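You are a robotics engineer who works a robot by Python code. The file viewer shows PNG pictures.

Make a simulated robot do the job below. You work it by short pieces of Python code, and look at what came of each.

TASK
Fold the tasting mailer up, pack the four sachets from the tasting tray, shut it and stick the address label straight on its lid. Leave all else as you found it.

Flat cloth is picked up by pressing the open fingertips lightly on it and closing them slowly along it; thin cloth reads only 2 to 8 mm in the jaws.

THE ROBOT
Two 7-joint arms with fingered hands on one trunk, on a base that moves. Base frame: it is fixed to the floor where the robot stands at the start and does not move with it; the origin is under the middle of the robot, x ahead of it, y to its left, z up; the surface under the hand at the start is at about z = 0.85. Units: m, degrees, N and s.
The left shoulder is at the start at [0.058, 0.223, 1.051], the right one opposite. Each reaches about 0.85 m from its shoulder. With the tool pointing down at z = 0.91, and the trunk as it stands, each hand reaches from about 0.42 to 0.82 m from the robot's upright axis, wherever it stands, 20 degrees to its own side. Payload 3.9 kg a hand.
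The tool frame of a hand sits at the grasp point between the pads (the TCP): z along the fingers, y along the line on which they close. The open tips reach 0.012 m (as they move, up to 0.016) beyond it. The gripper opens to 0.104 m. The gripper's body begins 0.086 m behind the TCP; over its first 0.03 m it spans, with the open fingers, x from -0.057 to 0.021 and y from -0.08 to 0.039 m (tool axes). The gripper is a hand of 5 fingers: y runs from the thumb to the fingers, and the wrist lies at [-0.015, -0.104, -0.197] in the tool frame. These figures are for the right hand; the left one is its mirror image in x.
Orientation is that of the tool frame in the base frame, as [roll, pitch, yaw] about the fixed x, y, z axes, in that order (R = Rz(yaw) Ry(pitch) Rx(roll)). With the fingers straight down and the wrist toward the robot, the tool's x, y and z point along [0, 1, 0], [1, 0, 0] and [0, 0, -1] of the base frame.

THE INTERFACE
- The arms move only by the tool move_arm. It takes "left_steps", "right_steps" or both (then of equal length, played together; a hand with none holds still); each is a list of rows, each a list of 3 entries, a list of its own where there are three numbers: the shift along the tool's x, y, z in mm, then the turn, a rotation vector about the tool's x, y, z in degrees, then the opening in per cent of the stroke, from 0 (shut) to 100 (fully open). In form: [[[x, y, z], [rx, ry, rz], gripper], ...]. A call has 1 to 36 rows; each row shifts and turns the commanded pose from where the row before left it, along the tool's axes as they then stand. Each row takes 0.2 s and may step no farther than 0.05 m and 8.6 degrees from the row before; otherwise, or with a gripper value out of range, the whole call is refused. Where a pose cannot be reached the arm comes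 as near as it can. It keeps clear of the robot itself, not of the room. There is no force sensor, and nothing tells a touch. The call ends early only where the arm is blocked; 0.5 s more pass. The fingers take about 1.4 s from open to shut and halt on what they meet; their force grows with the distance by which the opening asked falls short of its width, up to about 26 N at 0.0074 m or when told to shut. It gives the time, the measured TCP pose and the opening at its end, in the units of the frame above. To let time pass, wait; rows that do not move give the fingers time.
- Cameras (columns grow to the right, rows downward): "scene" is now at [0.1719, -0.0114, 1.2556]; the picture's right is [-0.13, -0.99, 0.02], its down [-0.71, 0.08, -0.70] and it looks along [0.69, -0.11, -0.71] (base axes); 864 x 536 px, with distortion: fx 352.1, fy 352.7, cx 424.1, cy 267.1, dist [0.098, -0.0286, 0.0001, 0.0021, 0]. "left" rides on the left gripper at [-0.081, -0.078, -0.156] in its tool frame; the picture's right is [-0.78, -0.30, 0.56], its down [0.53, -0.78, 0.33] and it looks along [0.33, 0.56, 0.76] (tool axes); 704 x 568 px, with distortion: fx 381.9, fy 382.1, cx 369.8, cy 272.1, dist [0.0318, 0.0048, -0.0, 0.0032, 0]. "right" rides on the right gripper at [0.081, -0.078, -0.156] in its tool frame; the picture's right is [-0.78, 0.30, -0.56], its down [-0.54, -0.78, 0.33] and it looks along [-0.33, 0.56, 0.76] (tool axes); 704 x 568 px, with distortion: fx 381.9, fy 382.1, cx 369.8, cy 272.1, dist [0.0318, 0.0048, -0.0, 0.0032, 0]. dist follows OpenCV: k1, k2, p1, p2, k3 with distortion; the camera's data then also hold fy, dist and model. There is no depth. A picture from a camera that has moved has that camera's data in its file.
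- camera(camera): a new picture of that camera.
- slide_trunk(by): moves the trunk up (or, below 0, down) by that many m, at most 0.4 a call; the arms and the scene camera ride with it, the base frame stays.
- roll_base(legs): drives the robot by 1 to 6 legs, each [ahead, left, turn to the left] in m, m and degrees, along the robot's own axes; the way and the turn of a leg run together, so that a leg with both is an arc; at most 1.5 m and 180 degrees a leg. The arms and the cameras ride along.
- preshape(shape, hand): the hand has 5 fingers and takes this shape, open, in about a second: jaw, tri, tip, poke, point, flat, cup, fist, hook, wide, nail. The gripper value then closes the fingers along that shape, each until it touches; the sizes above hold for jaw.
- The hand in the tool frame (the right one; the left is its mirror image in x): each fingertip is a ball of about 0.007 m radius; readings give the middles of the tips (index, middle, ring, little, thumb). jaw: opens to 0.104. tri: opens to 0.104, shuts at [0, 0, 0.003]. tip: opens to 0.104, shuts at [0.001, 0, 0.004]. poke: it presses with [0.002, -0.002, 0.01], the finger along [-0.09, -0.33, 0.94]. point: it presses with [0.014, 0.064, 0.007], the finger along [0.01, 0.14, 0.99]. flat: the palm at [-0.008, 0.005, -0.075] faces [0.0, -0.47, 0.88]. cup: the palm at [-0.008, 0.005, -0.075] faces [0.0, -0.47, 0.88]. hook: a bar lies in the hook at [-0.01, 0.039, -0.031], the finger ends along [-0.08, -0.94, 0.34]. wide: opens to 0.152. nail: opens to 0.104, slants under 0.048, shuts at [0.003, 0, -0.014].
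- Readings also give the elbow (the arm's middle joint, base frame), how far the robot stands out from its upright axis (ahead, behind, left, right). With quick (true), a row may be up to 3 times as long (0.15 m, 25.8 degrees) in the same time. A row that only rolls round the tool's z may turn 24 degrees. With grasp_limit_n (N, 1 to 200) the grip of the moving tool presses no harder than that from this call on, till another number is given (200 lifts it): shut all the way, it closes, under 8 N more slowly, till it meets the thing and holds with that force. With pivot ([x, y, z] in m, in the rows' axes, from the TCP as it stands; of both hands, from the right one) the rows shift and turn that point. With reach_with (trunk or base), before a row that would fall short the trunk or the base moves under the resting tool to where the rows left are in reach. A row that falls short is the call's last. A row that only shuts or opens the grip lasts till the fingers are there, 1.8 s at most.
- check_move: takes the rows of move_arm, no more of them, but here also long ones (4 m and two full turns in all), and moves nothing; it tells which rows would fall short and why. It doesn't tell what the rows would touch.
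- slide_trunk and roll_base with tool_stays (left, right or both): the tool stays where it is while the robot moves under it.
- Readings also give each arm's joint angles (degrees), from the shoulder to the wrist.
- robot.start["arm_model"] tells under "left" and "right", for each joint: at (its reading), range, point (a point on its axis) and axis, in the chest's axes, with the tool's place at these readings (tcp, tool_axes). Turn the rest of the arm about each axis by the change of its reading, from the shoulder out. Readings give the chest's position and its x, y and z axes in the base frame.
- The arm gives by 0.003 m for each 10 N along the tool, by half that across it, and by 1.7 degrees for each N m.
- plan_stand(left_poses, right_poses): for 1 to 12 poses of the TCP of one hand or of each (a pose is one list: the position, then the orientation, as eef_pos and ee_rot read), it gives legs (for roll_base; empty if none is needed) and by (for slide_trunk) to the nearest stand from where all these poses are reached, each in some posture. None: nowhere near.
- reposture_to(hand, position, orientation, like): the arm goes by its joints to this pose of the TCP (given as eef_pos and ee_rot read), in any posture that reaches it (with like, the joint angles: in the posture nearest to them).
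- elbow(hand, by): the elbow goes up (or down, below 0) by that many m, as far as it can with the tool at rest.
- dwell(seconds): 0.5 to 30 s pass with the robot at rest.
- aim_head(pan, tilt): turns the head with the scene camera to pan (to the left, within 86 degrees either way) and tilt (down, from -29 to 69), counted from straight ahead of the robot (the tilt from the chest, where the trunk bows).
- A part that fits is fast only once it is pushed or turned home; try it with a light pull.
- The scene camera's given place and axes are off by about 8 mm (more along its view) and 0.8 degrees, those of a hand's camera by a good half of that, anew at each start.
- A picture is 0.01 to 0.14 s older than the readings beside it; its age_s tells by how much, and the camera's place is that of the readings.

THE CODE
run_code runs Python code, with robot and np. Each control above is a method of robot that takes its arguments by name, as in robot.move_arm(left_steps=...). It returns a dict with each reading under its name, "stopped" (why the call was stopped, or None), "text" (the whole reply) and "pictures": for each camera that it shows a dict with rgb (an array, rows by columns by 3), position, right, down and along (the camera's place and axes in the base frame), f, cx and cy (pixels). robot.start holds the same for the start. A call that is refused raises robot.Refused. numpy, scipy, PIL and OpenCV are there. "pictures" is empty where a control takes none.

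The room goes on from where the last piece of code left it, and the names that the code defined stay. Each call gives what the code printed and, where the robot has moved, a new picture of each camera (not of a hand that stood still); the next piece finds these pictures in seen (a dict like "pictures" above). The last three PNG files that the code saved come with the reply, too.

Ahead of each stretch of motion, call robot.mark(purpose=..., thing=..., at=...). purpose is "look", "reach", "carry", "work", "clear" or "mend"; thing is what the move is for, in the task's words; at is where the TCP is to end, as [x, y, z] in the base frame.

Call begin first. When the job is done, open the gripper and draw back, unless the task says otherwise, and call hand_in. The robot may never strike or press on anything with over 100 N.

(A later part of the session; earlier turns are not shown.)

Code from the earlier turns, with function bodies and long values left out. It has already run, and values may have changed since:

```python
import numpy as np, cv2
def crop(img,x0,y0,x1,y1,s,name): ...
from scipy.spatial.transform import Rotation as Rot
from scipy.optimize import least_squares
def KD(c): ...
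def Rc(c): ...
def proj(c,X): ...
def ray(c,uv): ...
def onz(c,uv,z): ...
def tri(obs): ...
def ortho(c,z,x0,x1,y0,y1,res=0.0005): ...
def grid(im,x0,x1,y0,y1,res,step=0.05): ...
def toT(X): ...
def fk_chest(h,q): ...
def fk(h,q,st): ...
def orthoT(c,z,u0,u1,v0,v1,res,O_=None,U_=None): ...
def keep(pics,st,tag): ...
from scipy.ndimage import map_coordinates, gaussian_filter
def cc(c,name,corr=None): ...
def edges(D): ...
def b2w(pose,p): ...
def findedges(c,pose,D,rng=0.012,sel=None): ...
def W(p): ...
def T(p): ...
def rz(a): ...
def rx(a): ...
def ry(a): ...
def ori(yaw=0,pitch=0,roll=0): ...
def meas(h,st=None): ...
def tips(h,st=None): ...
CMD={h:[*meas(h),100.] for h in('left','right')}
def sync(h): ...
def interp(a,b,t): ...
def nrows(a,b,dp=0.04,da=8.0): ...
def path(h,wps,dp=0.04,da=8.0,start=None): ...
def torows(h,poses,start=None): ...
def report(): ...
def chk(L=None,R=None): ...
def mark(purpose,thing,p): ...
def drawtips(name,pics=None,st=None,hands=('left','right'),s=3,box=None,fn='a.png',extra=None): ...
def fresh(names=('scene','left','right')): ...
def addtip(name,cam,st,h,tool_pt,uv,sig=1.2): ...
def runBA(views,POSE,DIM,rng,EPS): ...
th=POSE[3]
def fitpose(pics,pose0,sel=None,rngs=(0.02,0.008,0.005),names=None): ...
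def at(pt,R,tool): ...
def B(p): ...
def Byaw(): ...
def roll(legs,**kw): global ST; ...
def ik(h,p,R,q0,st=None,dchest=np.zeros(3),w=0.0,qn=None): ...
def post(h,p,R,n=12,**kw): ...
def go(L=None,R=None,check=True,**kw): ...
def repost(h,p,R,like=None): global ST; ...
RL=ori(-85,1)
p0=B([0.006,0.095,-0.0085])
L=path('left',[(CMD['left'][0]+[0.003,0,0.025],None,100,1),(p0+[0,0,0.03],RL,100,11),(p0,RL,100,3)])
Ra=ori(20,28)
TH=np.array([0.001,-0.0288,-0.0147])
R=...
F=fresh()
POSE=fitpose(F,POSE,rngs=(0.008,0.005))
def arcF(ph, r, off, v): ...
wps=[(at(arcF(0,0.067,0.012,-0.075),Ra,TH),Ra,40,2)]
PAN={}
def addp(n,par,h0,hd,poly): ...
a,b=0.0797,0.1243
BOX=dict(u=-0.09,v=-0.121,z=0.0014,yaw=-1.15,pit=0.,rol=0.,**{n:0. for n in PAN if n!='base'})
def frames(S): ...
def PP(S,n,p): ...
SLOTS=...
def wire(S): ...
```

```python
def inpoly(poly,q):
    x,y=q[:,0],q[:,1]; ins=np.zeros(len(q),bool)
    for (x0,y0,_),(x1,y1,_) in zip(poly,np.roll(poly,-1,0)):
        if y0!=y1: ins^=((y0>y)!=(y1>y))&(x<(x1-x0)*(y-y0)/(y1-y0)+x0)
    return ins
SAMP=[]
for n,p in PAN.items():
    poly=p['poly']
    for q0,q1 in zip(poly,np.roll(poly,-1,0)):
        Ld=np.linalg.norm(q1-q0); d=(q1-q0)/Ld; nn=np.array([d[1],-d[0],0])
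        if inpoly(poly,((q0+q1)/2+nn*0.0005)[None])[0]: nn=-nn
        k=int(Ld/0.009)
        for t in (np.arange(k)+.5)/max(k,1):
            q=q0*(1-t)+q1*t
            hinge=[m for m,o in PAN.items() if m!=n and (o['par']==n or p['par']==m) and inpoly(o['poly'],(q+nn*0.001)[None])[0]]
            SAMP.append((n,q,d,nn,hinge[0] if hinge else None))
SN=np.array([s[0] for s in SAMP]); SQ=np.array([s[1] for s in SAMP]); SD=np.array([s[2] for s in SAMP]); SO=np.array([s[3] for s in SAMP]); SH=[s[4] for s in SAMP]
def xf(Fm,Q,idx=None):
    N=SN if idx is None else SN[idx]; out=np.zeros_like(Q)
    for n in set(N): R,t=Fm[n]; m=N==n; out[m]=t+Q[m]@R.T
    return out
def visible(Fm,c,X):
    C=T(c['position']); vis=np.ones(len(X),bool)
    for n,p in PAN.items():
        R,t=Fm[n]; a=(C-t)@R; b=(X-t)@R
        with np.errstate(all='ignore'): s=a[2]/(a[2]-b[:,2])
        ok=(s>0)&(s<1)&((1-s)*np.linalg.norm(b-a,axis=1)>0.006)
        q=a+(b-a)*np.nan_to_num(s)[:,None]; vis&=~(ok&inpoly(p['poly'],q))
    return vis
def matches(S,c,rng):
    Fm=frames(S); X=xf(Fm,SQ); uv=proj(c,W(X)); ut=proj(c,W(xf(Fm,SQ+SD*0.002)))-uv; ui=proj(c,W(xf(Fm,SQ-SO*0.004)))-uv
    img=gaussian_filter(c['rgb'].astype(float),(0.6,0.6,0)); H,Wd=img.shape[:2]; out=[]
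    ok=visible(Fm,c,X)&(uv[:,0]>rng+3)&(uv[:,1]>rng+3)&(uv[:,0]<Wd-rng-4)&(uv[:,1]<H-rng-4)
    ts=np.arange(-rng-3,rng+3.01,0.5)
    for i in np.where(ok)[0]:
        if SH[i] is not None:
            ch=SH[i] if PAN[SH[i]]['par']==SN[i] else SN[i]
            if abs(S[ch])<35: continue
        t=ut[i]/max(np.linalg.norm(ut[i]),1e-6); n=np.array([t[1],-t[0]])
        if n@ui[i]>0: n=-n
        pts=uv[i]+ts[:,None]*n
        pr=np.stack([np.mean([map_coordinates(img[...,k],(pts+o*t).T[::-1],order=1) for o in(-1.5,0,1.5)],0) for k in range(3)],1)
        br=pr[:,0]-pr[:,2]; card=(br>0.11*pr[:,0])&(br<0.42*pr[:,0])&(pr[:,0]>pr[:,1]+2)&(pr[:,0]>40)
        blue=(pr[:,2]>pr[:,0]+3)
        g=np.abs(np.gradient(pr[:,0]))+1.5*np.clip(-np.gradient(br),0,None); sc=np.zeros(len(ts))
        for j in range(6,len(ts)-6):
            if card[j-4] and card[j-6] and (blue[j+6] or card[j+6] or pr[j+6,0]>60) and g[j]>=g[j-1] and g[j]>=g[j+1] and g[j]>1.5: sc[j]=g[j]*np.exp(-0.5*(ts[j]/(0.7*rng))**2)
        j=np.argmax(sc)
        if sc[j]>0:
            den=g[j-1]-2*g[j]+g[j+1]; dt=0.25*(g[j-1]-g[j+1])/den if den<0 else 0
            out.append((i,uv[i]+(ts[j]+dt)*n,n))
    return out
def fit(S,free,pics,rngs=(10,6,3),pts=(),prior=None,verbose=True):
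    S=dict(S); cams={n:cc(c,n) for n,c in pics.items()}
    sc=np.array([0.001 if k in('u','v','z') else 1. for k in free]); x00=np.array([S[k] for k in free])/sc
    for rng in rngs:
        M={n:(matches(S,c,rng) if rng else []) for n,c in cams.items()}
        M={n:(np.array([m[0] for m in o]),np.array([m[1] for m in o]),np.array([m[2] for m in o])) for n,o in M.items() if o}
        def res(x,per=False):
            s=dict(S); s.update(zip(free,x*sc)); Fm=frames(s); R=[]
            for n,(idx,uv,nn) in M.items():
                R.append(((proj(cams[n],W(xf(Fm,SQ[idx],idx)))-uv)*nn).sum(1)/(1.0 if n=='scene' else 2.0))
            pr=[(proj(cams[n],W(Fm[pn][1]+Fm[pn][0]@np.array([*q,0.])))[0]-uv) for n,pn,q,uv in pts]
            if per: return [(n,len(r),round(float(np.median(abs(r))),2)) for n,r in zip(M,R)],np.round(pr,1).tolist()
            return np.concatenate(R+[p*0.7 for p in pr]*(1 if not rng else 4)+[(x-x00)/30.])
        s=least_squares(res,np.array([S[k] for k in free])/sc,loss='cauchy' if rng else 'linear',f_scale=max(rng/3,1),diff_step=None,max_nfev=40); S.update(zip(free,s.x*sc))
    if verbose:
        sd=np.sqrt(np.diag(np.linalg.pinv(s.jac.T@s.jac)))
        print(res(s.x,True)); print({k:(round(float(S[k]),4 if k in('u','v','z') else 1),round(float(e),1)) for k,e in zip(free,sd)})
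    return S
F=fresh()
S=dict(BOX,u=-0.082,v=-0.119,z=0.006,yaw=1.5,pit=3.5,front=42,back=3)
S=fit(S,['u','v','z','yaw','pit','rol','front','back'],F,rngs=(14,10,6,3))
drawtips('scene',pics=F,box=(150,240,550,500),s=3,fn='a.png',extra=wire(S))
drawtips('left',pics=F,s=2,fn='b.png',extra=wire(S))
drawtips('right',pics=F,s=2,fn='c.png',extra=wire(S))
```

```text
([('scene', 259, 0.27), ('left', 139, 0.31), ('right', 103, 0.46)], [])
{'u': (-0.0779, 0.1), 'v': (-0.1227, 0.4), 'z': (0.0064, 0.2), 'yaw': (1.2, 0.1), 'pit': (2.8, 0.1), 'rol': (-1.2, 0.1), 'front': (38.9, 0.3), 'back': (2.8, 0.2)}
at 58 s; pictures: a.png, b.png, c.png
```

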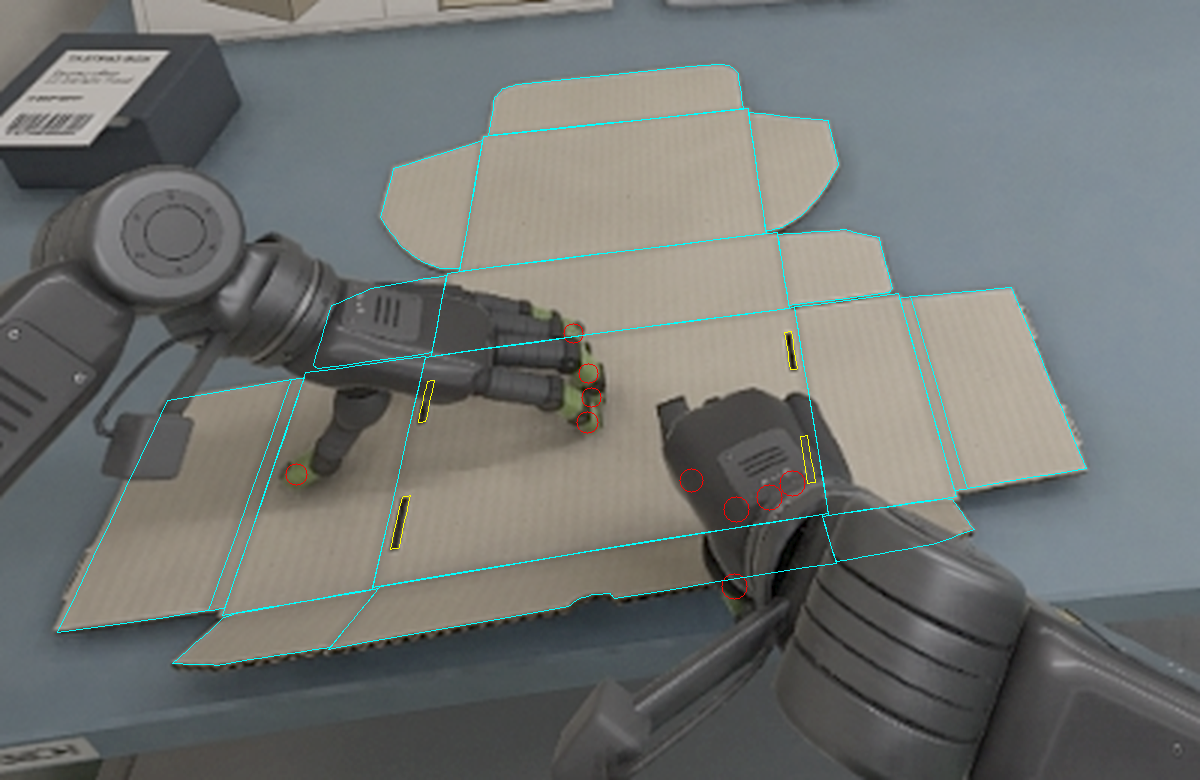

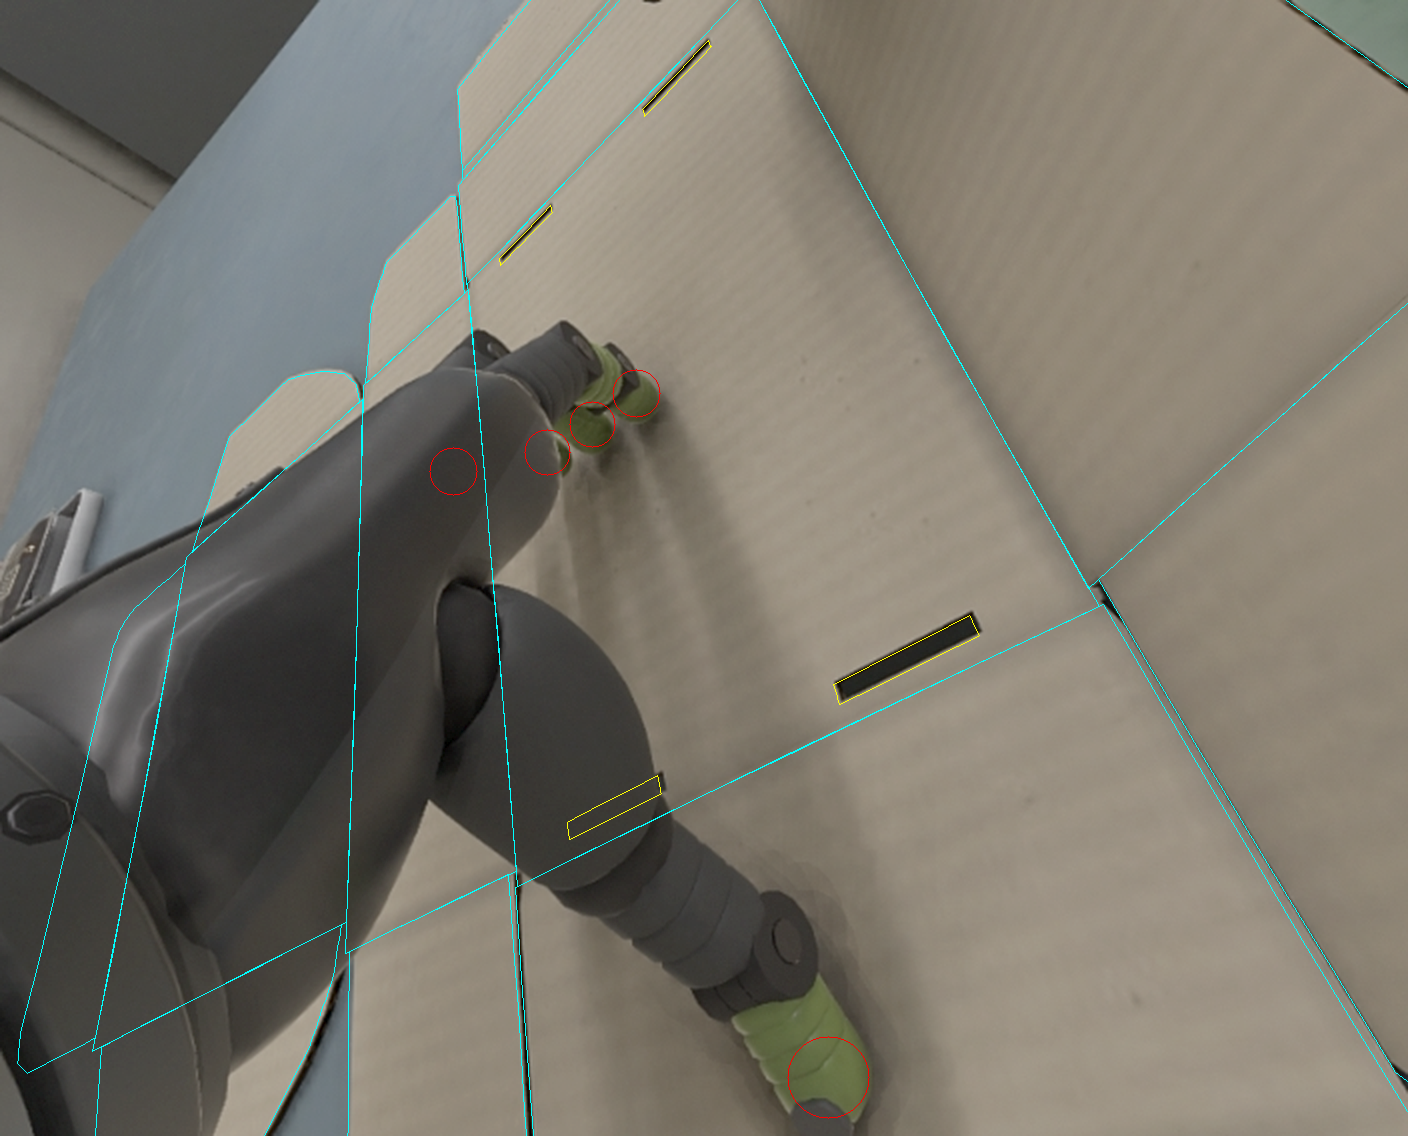

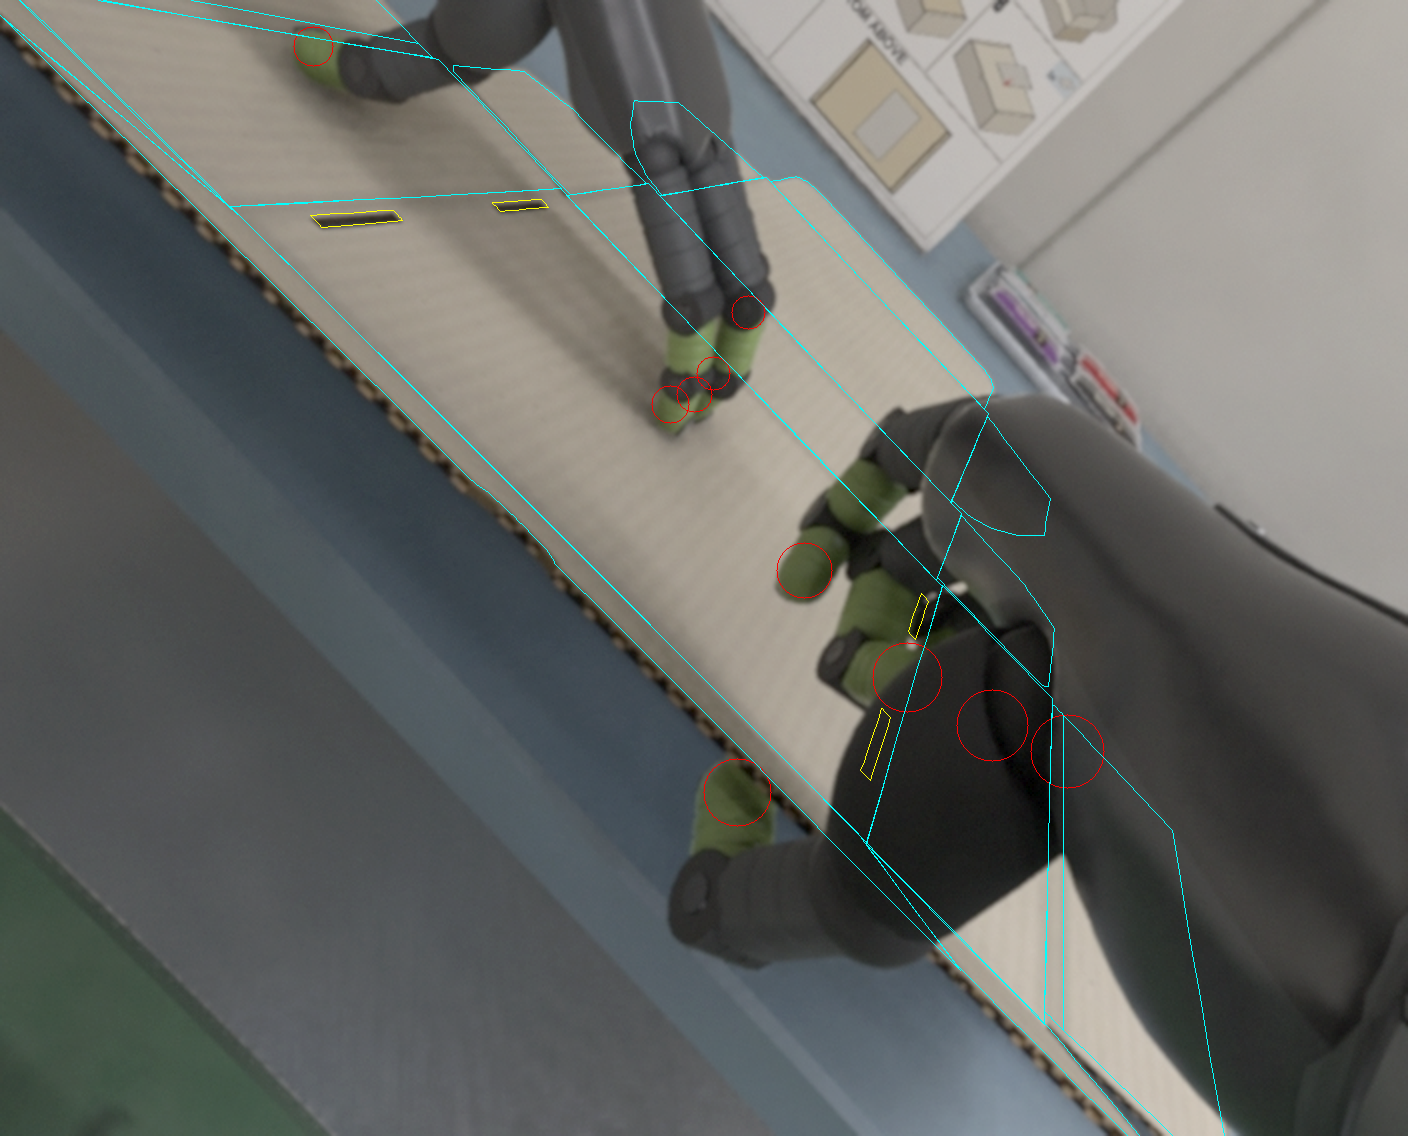

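```python
def setpose(S):
    global POSE,BOX
    BOX=dict(S); POSE=np.r_[W([S['u'],S['v'],0.0028]),th+np.radians(S['yaw'])]
setpose(S)
Ra=ori(15,20)
mark("work","front wall of the mailer",B([0.012,0.01,0]))
pr=at(arcF(12,0.066,0.010,-0.06),Ra,TH)
R=path('right',[(at(arcF(28,0.066,0.010,-0.072),ori(18,18),TH),ori(18,18),40,2),(pr,Ra,40,2)])
go(R=R,quiet=True)
RL=ori(-88,0.5); p0=B([0.008,0.012,-0.0085])
go(L=path('left',[(CMD['left'][0]+[0,0,0.018],None,100,1),(p0+[0,0,0.018],RL,100,3),(p0+[0,0,-0.004],RL,100,2)]))
F=fresh()
S=fit(dict(S,z=0.0028,pit=0,rol=0,back=0,front=22),['u','v','yaw','front'],F,rngs=(20,14,10,6,3))
drawtips('scene',pics=F,box=(150,240,550,500),s=3,fn='a.png',extra=wire(S))
```

```text
t 60.9
left wide p [-0.0708 -0.1109 -0.0053] err mm [-0.7 -0.4  7.2] rot [-0.4  0.3  0.1] w 0.1521 elbow [-0.33  0.14  0.18] q [52.8, 21.8, -49.7, 67.0, 81.1, -74.6, -61.0]
   tips tool [[-5.5, 81.3, -14.7], [11.2, 83.3, -14.0], [28.5, 83.6, -17.1], [45.8, 77.6, -37.7], [0.5, -83.1, -15.2]]
   tips bench [[-73.7, -192.1, 10.6], [-56.9, -193.6, 10.1], [-39.6, -193.2, 13.3], [-22.7, -186.4, 33.9], [-73.2, -27.6, 8.6]]
right nail p [-0.1934 -0.1763  0.0024] err mm [-1.4  2.   0.9] rot [ 0.2  0.3 -0.1] w 0.0415 elbow [-0.46 -0.5   0.07] q [21.6, 18.3, -61.2, 118.0, -16.6, -74.2, 53.0]
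   tips tool [[1.3, 28.1, -13.9], [-9.0, -3.9, -46.8], [-24.3, -7.7, -54.9], [-35.8, -8.3, -62.6], [0.7, -29.5, -14.9]]
   tips bench [[-172.8, -169.5, 25.0], [-209.8, -190.3, 45.1], [-211.9, -206.7, 51.4], [-211.9, -218.7, 58.4], [-225.2, -184.3, 6.4]]
([('scene', 201, 0.27), ('left', 32, 1.14), ('right', 54, 0.31)], [])
{'u': (-0.0816, 0.2), 'v': (-0.1216, 0.3), 'yaw': (0.9, 0.1), 'front': (17.5, 0.3)}
at 61 s; pictures: scene, right, left, a.png
```

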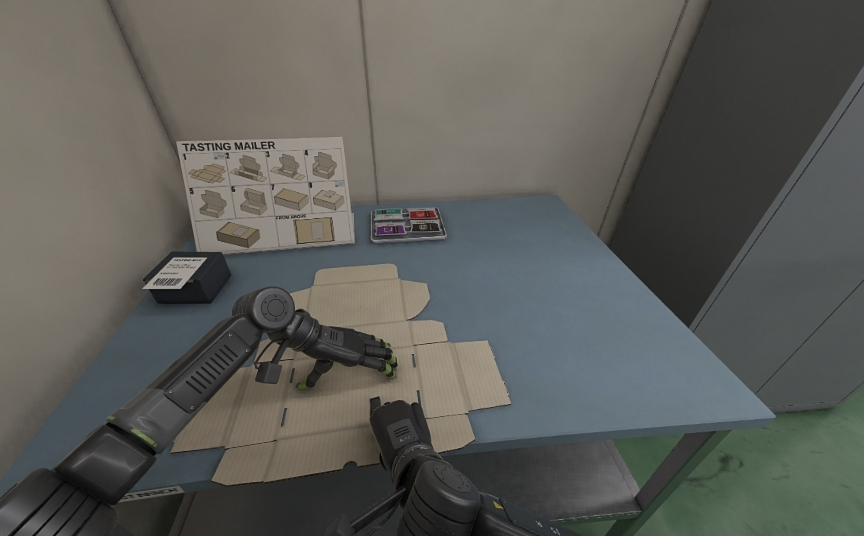

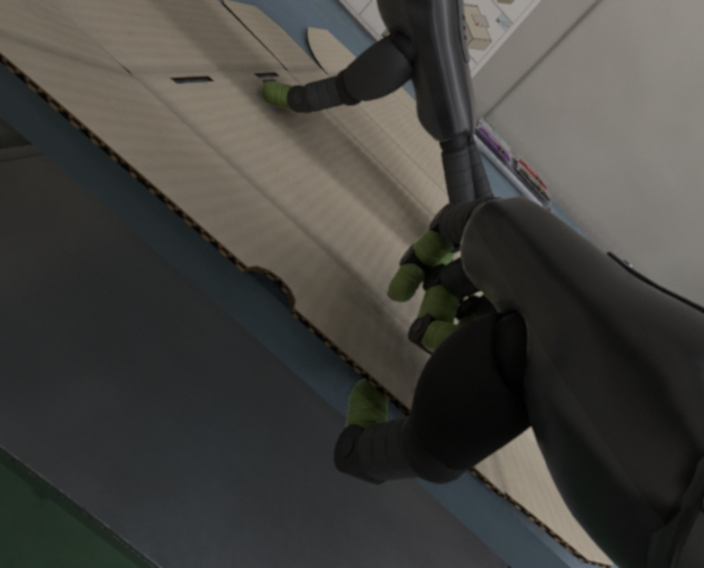

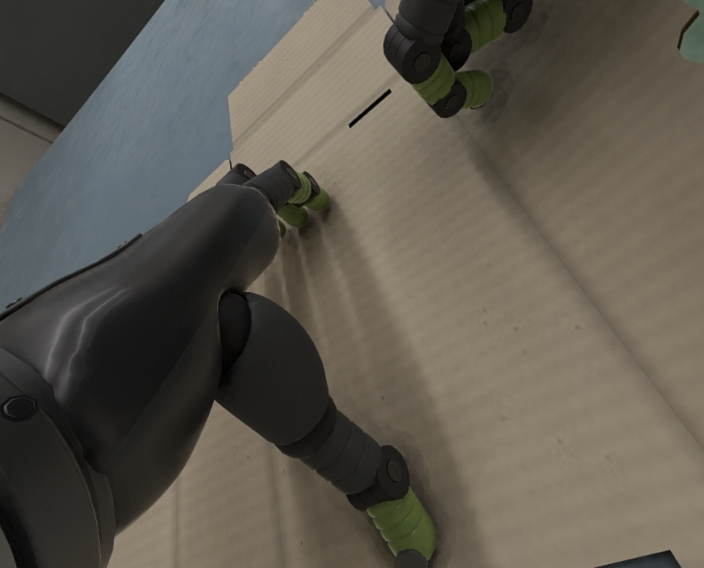

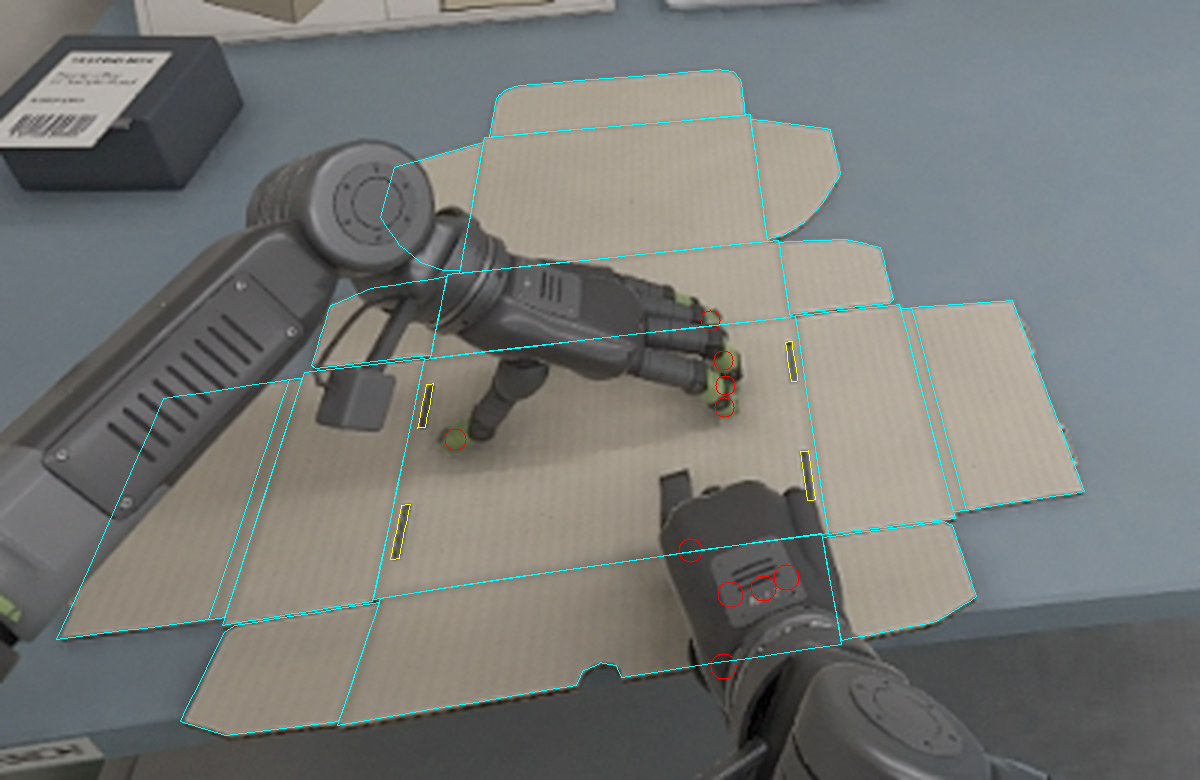

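```python
setpose(S)
wps=[(at(arcF(13,0.064,0.010,-0.025),Ra,TH),Ra,40,2)]
for ph,r,pit in ((22,0.064,22),(33,0.063,24),(45,0.061,27),(57,0.06,30),(69,0.06,33),(80,0.06,36)):
    R_=ori(15,pit); wps.append((at(arcF(ph,r,0.008,-0.025),R_,TH),R_,40,1))
mark("work","front wall of the mailer",wps[-1][0])
go(R=path('right',wps))
F=fresh()
S=fit(dict(S,front=72),['u','v','z','yaw','pit','rol','front','back'],F,rngs=(20,14,10,6,3))
drawtips('scene',pics=F,box=(150,240,550,500),s=3,fn='a.png',extra=wire(S))
```

```text
t 63.0
left wide p [-0.07   -0.1106 -0.0044] err mm [ 0.1 -0.1  8.1] rot [-0.6  0.3  0.1] w 0.1521 elbow [-0.33  0.14  0.18] q [52.9, 21.9, -49.6, 67.3, 81.2, -74.6, -60.8]
   tips tool [[-5.5, 81.3, -14.7], [11.2, 83.3, -14.0], [28.5, 83.6, -17.1], [45.8, 77.6, -37.7], [0.5, -83.1, -15.2]]
   tips bench [[-72.8, -191.8, 11.8], [-56.1, -193.2, 11.3], [-38.8, -192.9, 14.5], [-21.8, -185.9, 35.0], [-72.3, -27.3, 9.2]]
right nail p [-0.1504 -0.1394  0.0644] err mm [-2.   1.3  0.2] rot [ 0.2  0.4 -0.1] w 0.042 elbow [-0.44 -0.48  0.07] q [25.5, 13.8, -63.2, 114.7, -29.8, -67.8, 57.8]
   tips tool [[1.3, 28.1, -13.9], [-9.0, -3.9, -46.8], [-24.3, -7.7, -54.9], [-35.8, -8.3, -62.6], [2.0, -28.8, -15.0]]
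   tips bench [[-136.6, -134.4, 92.1], [-177.4, -156.3, 100.0], [-180.9, -173.1, 104.3], [-182.7, -185.6, 110.2], [-181.9, -146.0, 59.7]]
([('scene', 253, 0.33), ('left', 73, 0.42), ('right', 104, 0.52)], [])
{'u': (-0.0787, 0.1), 'v': (-0.1229, 0.4), 'z': (0.0001, 0.3), 'yaw': (1.2, 0.1), 'pit': (-1.0, 0.2), 'rol': (0.3, 0.1), 'front': (81.6, 0.5), 'back': (-1.2, 0.3)}
at 63 s; pictures: scene, right, a.png
```

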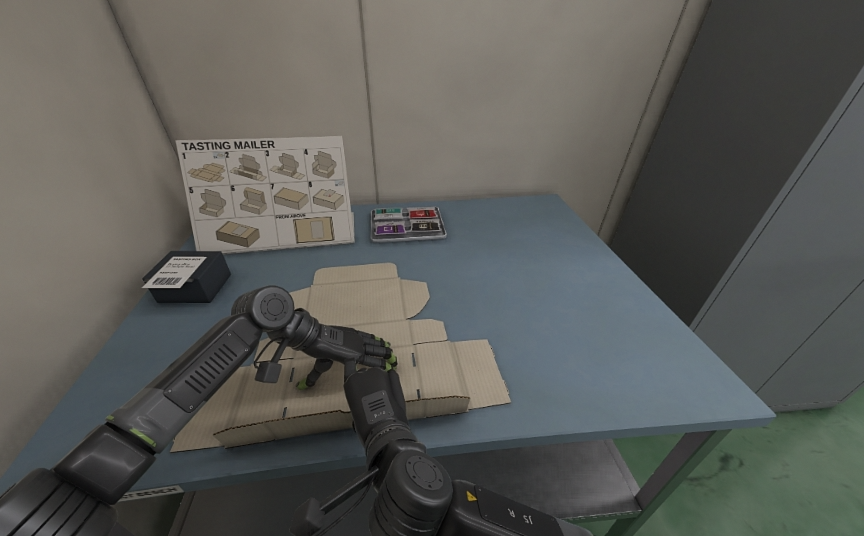

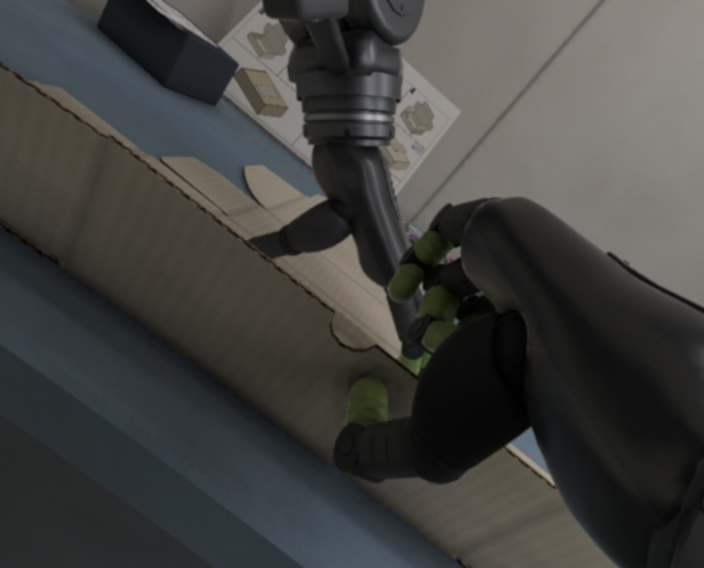

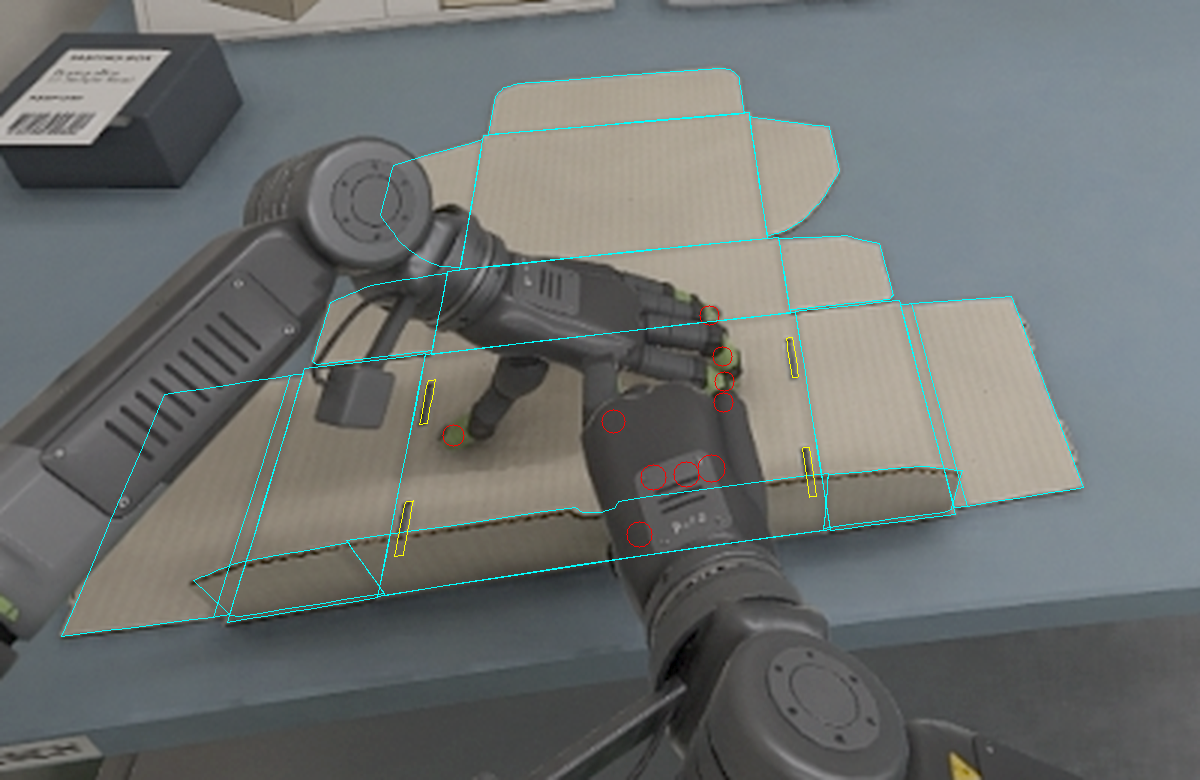

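```python
S.update(z=0.0028,pit=0,rol=0,back=0); setpose(S)
wps=[]
for ph,pit in ((90,42),(100,47),(109,52),(117,55)):
    R_=ori(15,pit); wps.append((at(arcF(ph,0.06,0.0105,-0.025),R_,TH),R_,40,1))
mark("work","front wall of the mailer",wps[-1][0])
go(R=path('right',wps),quiet=True)
F=fresh()
S1=fit(dict(S,front=114),['u','v','yaw','front','earFL','earFR'],F,rngs=(14,10,6,3))
drawtips('scene',pics=F,box=(150,240,550,500),s=3,fn='b.png',extra=wire(S1))
R_=ori(15,45)
go(R=path('right',[(at(arcF(72,0.062,0.0125,-0.03),R_,TH),R_,40,3)]))
F=fresh()
S=fit(dict(S1,front=90),['u','v','yaw','front','earFL','earFR'],F,rngs=(20,14,10,6,3))
drawtips('scene',pics=F,box=(150,240,550,500),s=3,fn='a.png',extra=wire(S))
```

```text
([('scene', 253, 0.28), ('left', 22, 0.95), ('right', 43, 0.3)], [])
{'u': (-0.0824, 0.2), 'v': (-0.1226, 0.4), 'yaw': (1.3, 0.1), 'front': (119.7, 0.6), 'earFL': (-2.1, 1.8), 'earFR': (-3.0, 2.0)}
t 66.2
left wide p [-0.0689 -0.1126 -0.0053] err mm [ 1.2 -2.   7.2] rot [-0.6  0.2 -0. ] w 0.152 elbow [-0.33  0.14  0.18] q [52.9, 21.9, -49.6, 67.3, 81.2, -74.5, -60.7]
   tips tool [[-5.5, 81.3, -14.7], [10.6, 83.3, -12.4], [28.5, 83.6, -17.1], [45.8, 77.6, -37.7], [0.5, -83.1, -15.2]]
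   tips bench [[-71.6, -193.7, 10.9], [-55.4, -195.2, 8.7], [-37.6, -194.8, 13.5], [-20.6, -187.8, 34.0], [-71.4, -29.2, 8.3]]
right nail p [-0.1596 -0.1467  0.0665] err mm [-0.5  1.6 -0.1] rot [-0.2  0.2  0.1] w 0.0416 elbow [-0.46 -0.49  0.06] q [20.6, 16.5, -64.8, 115.3, -44.6, -61.4, 65.5]
   tips tool [[1.3, 28.1, -13.9], [-9.0, -3.9, -46.8], [-24.3, -7.7, -54.9], [-35.8, -8.3, -62.6], [0.7, -29.0, -15.0]]
   tips bench [[-150.3, -142.9, 96.2], [-192.0, -164.8, 96.7], [-196.2, -181.7, 99.6], [-198.9, -194.4, 104.6], [-189.8, -154.0, 56.5]]
([('scene', 244, 0.6), ('left', 86, 0.79), ('right', 56, 0.4)], [])
{'u': (-0.0796, 0.2), 'v': (-0.1215, 0.4), 'yaw': (1.0, 0.1), 'front': (73.8, 0.2), 'earFL': (-1.4, 0.7), 'earFR': (-0.5, 0.6)}
at 66 s; pictures: scene, right, b.png, a.png
```

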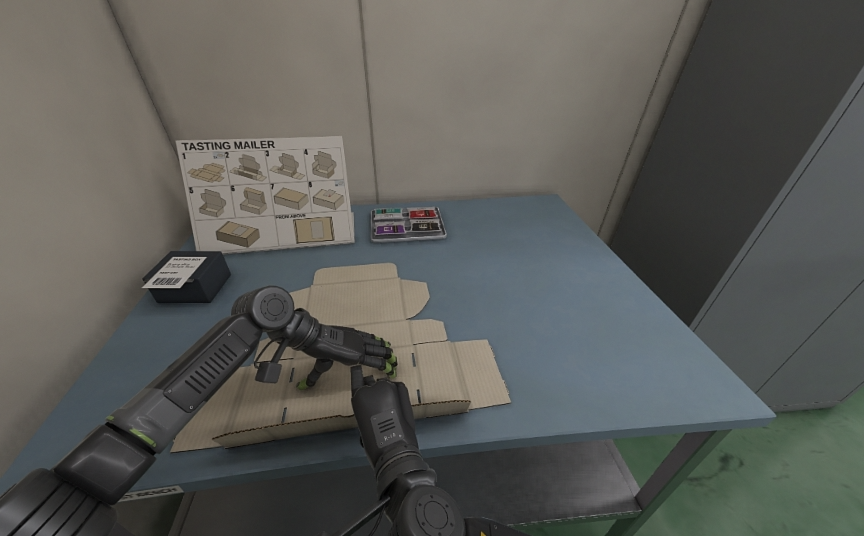

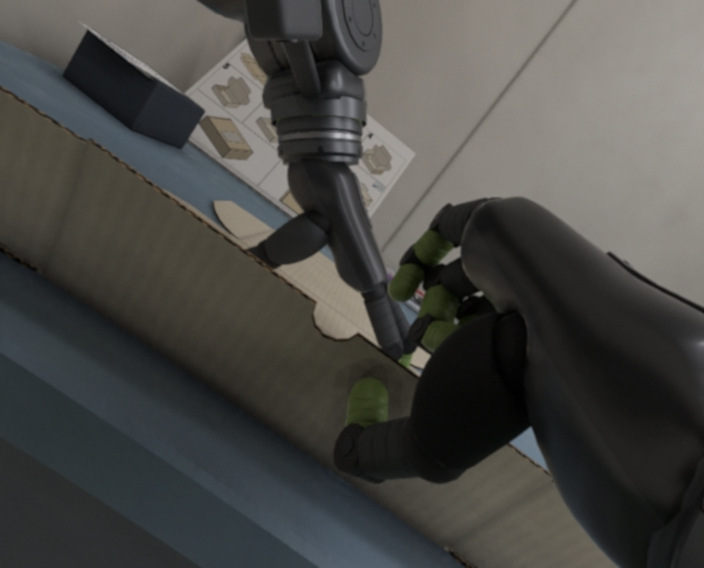

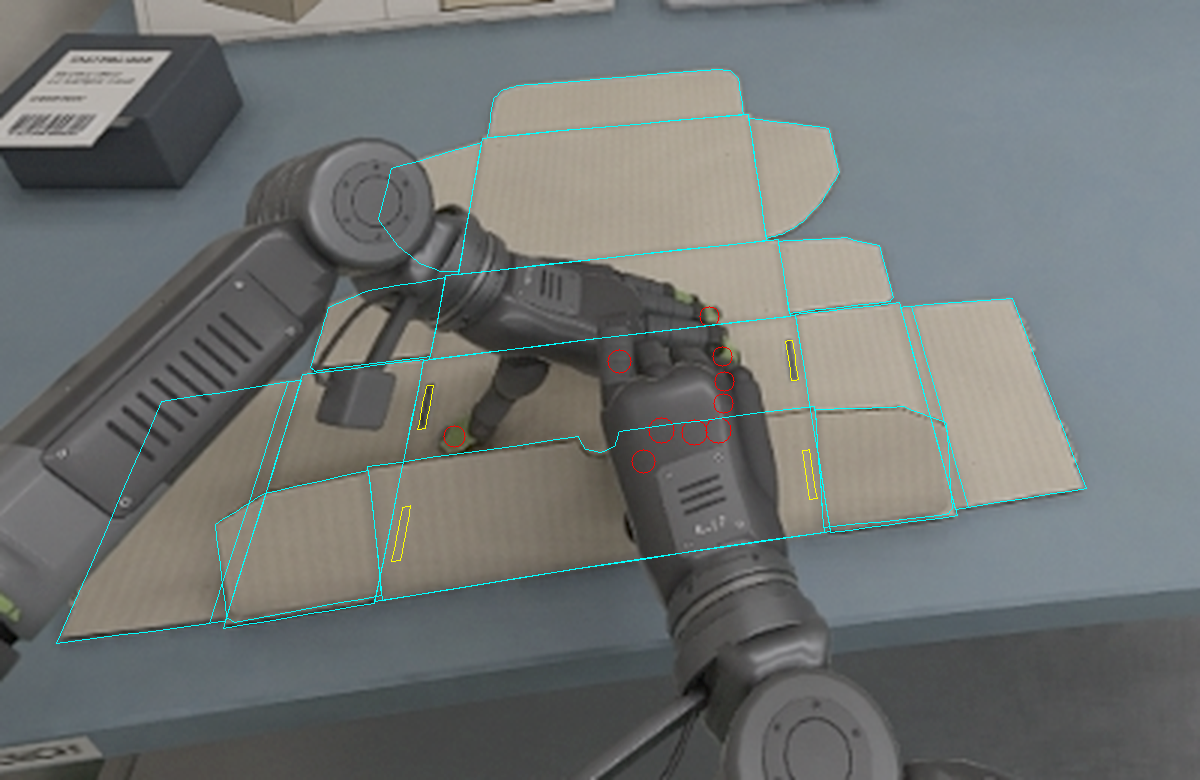

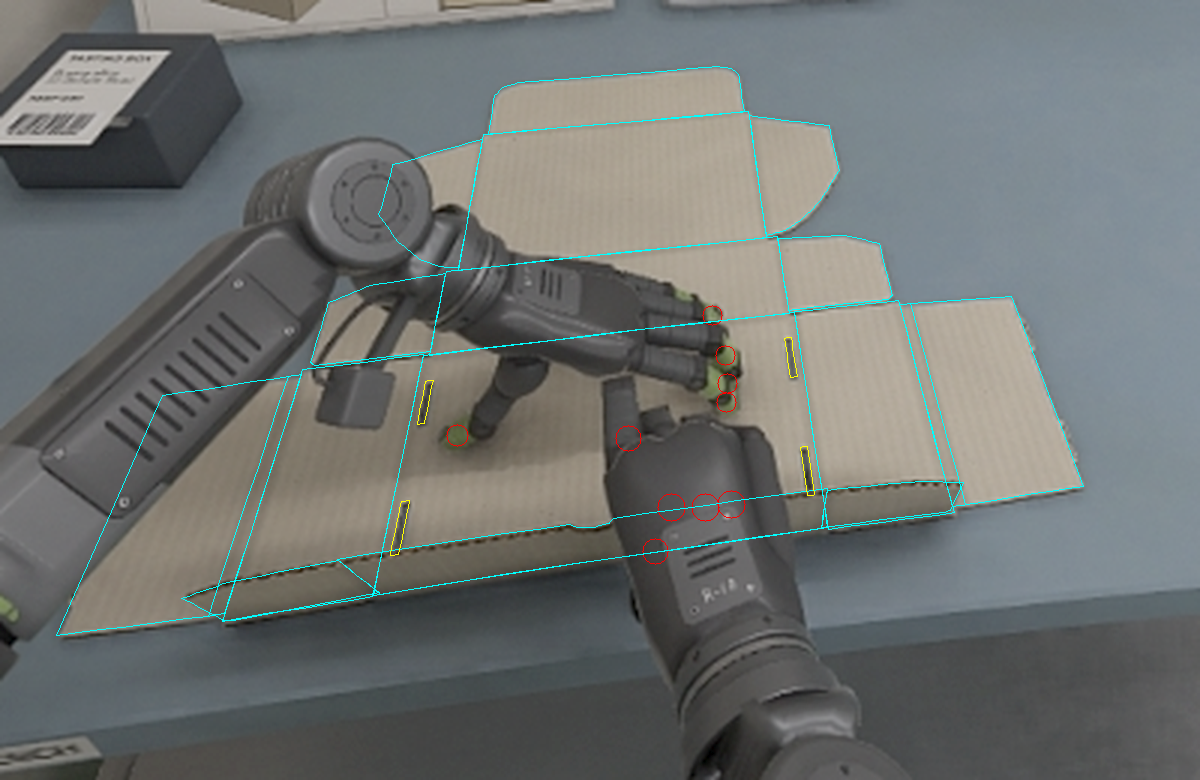

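```python
setpose(S)
R_=ori(15,38)
go(R=path('right',[(at(arcF(48,0.063,0.0125,-0.03),R_,TH),R_,40,2)]))
F=fresh()
S=fit(dict(S,front=66),['u','v','yaw','front','earFL','earFR'],F,rngs=(20,14,10,6,3))
drawtips('scene',pics=F,box=(150,240,550,500),s=3,fn='a.png',extra=wire(S))
```

```text
t 67.1
left wide p [-0.0692 -0.1126 -0.0052] err mm [ 0.9 -2.   7.3] rot [-0.7  0.3 -0. ] w 0.152 elbow [-0.33  0.14  0.18] q [52.8, 21.9, -49.6, 67.2, 81.2, -74.5, -60.8]
   tips tool [[-5.5, 81.3, -14.7], [10.6, 83.3, -12.4], [28.5, 83.6, -17.1], [45.8, 77.6, -37.7], [0.5, -83.1, -15.2]]
   tips bench [[-72.0, -193.7, 11.2], [-55.8, -195.2, 9.0], [-37.9, -194.7, 13.8], [-21.0, -187.7, 34.4], [-71.7, -29.2, 8.3]]
right nail p [-0.1802 -0.1455  0.0492] err mm [-0.6  1.2  3.1] rot [-0.2  0.2  0.1] w 0.0416 elbow [-0.47 -0.49  0.06] q [19.6, 15.6, -64.9, 117.2, -38.2, -66.1, 60.6]
   tips tool [[1.3, 28.1, -13.9], [-9.4, -4.3, -49.1], [-24.3, -7.7, -54.9], [-35.8, -8.3, -62.6], [0.7, -29.0, -15.0]]
   tips bench [[-167.5, -140.8, 77.5], [-210.3, -163.4, 85.1], [-212.5, -179.4, 87.5], [-214.5, -191.9, 93.1], [-211.3, -153.1, 43.1]]
([('scene', 247, 0.53), ('left', 79, 0.54), ('right', 52, 0.49)], [])
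{'u': (-0.0799, 0.1), 'v': (-0.1217, 0.4), 'yaw': (1.0, 0.1), 'front': (66.1, 0.3), 'earFL': (-2.1, 0.6), 'earFR': (-1.4, 0.7)}
at 67 s; pictures: scene, right, a.png
```

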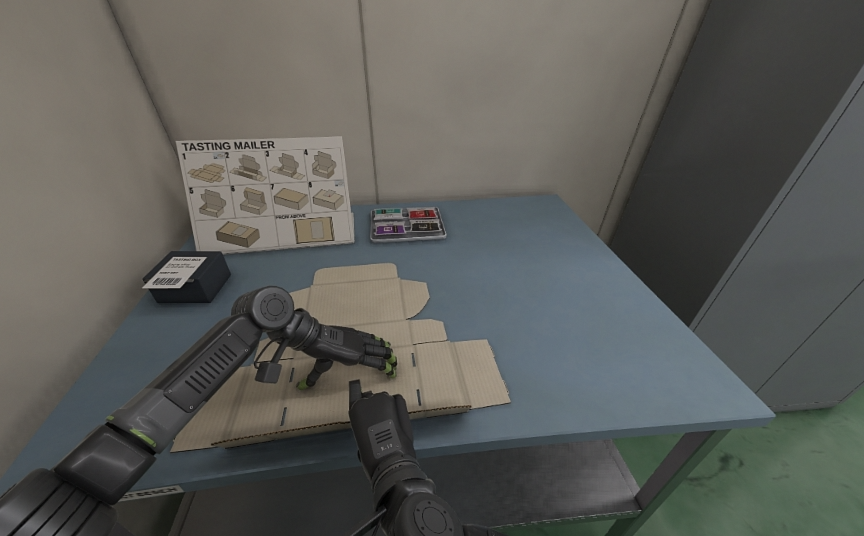

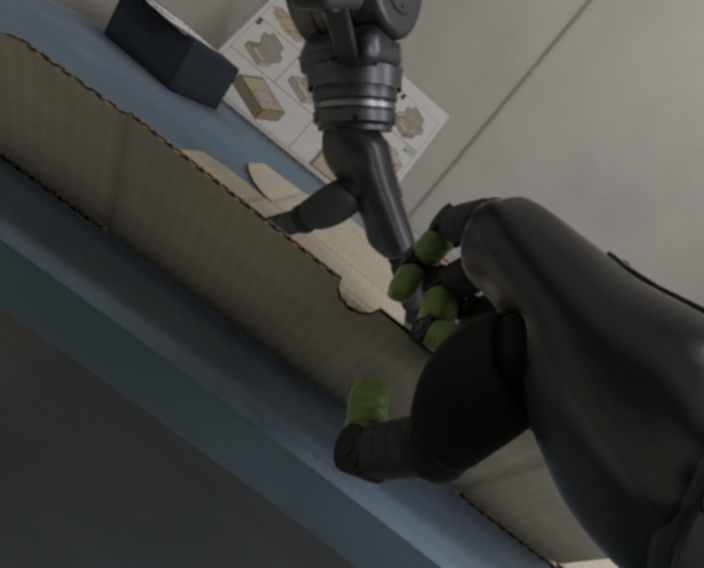

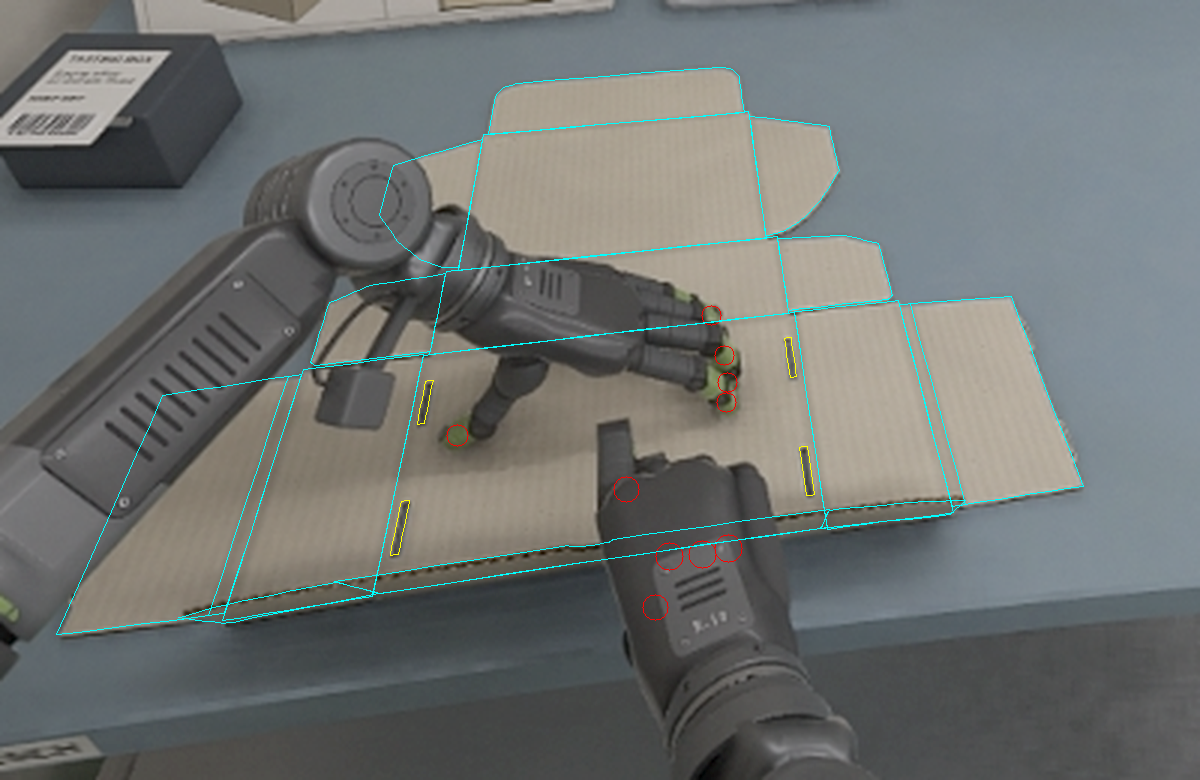

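```python
setpose(S)
p0=B([0.060,0.012,-0.0125]); RL=ori(-88,0.5)
R_=ori(10,45)
mark("work","front wall of the mailer",at(arcF(150,0.058,0.0095,-0.028),ori(10,40),TH))
go(L=path('left',[(CMD['left'][0]+[0,0,0.016],None,100,1),(p0+[0,0,0.016],RL,100,2),(p0,RL,100,2)]),R=path('right',[(at(arcF(58,0.066,0.0125,-0.028),R_,TH)+[0,0,0.003],R_,40,2)]),quiet=True)
F=fresh(); S=fit(dict(S,front=68),['u','v','yaw','front'],F,rngs=(14,10,6,3)); setpose(S)
wps=[]
for ph,pit in ((75,47),(92,48),(108,48),(122,46),(134,44),(144,42),(150,40)):
    R_=ori(10,pit); wps.append((at(arcF(ph,0.060 if ph<120 else 0.058,0.0095,-0.028),R_,TH),R_,40,1))
go(R=path('right',wps))
F=fresh()
S1=fit(dict(S,front=148),['u','v','yaw','front'],F,rngs=(14,10,6,3))
drawtips('scene',pics=F,box=(150,240,550,500),s=3,fn='b.png',extra=wire(S1))
```

```text
([('scene', 255, 0.3), ('left', 51, 0.47), ('right', 81, 0.23)], [])
{'u': (-0.0812, 0.2), 'v': (-0.1219, 0.4), 'yaw': (1.1, 0.1), 'front': (68.5, 0.3)}
t 70.6
left wide p [-0.02   -0.111  -0.0053] err mm [ 0.1 -2.3  7.2] rot [-0.3  0.3  0.1] w 0.1519 elbow [-0.29  0.09  0.21] q [60.4, 13.6, -48.8, 45.9, 82.1, -75.9, -71.8]
   tips tool [[-5.5, 81.3, -14.7], [11.6, 82.6, -13.4], [28.5, 83.6, -17.1], [45.8, 77.6, -37.7], [0.7, -83.7, -15.2]]
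   tips bench [[-22.9, -192.2, 10.5], [-5.7, -192.9, 9.3], [11.2, -193.3, 13.1], [28.1, -186.4, 33.7], [-22.2, -27.1, 8.7]]
right nail p [-0.086  -0.1436  0.0514] err mm [-2.   2.4  5.4] rot [0.1 0.1 0. ] w 0.0416 elbow [-0.42 -0.46  0.07] q [27.7, 10.1, -59.7, 101.6, -36.0, -61.0, 63.8]
   tips tool [[1.3, 28.1, -13.9], [-9.3, -4.2, -46.3], [-24.3, -7.7, -54.9], [-35.8, -8.3, -62.6], [0.5, -28.2, -15.3]]
   tips bench [[-73.8, -140.2, 80.1], [-116.8, -158.6, 84.2], [-122.3, -174.8, 88.5], [-125.6, -187.1, 94.0], [-117.1, -148.6, 45.0]]
([('scene', 263, 0.35), ('left', 15, 1.01), ('right', 96, 0.33)], [])
{'u': (-0.0758, 0.1), 'v': (-0.1238, 0.4), 'yaw': (2.5, 0.1), 'front': (140.6, 0.4)}
at 71 s; pictures: scene, right, left, b.png
```

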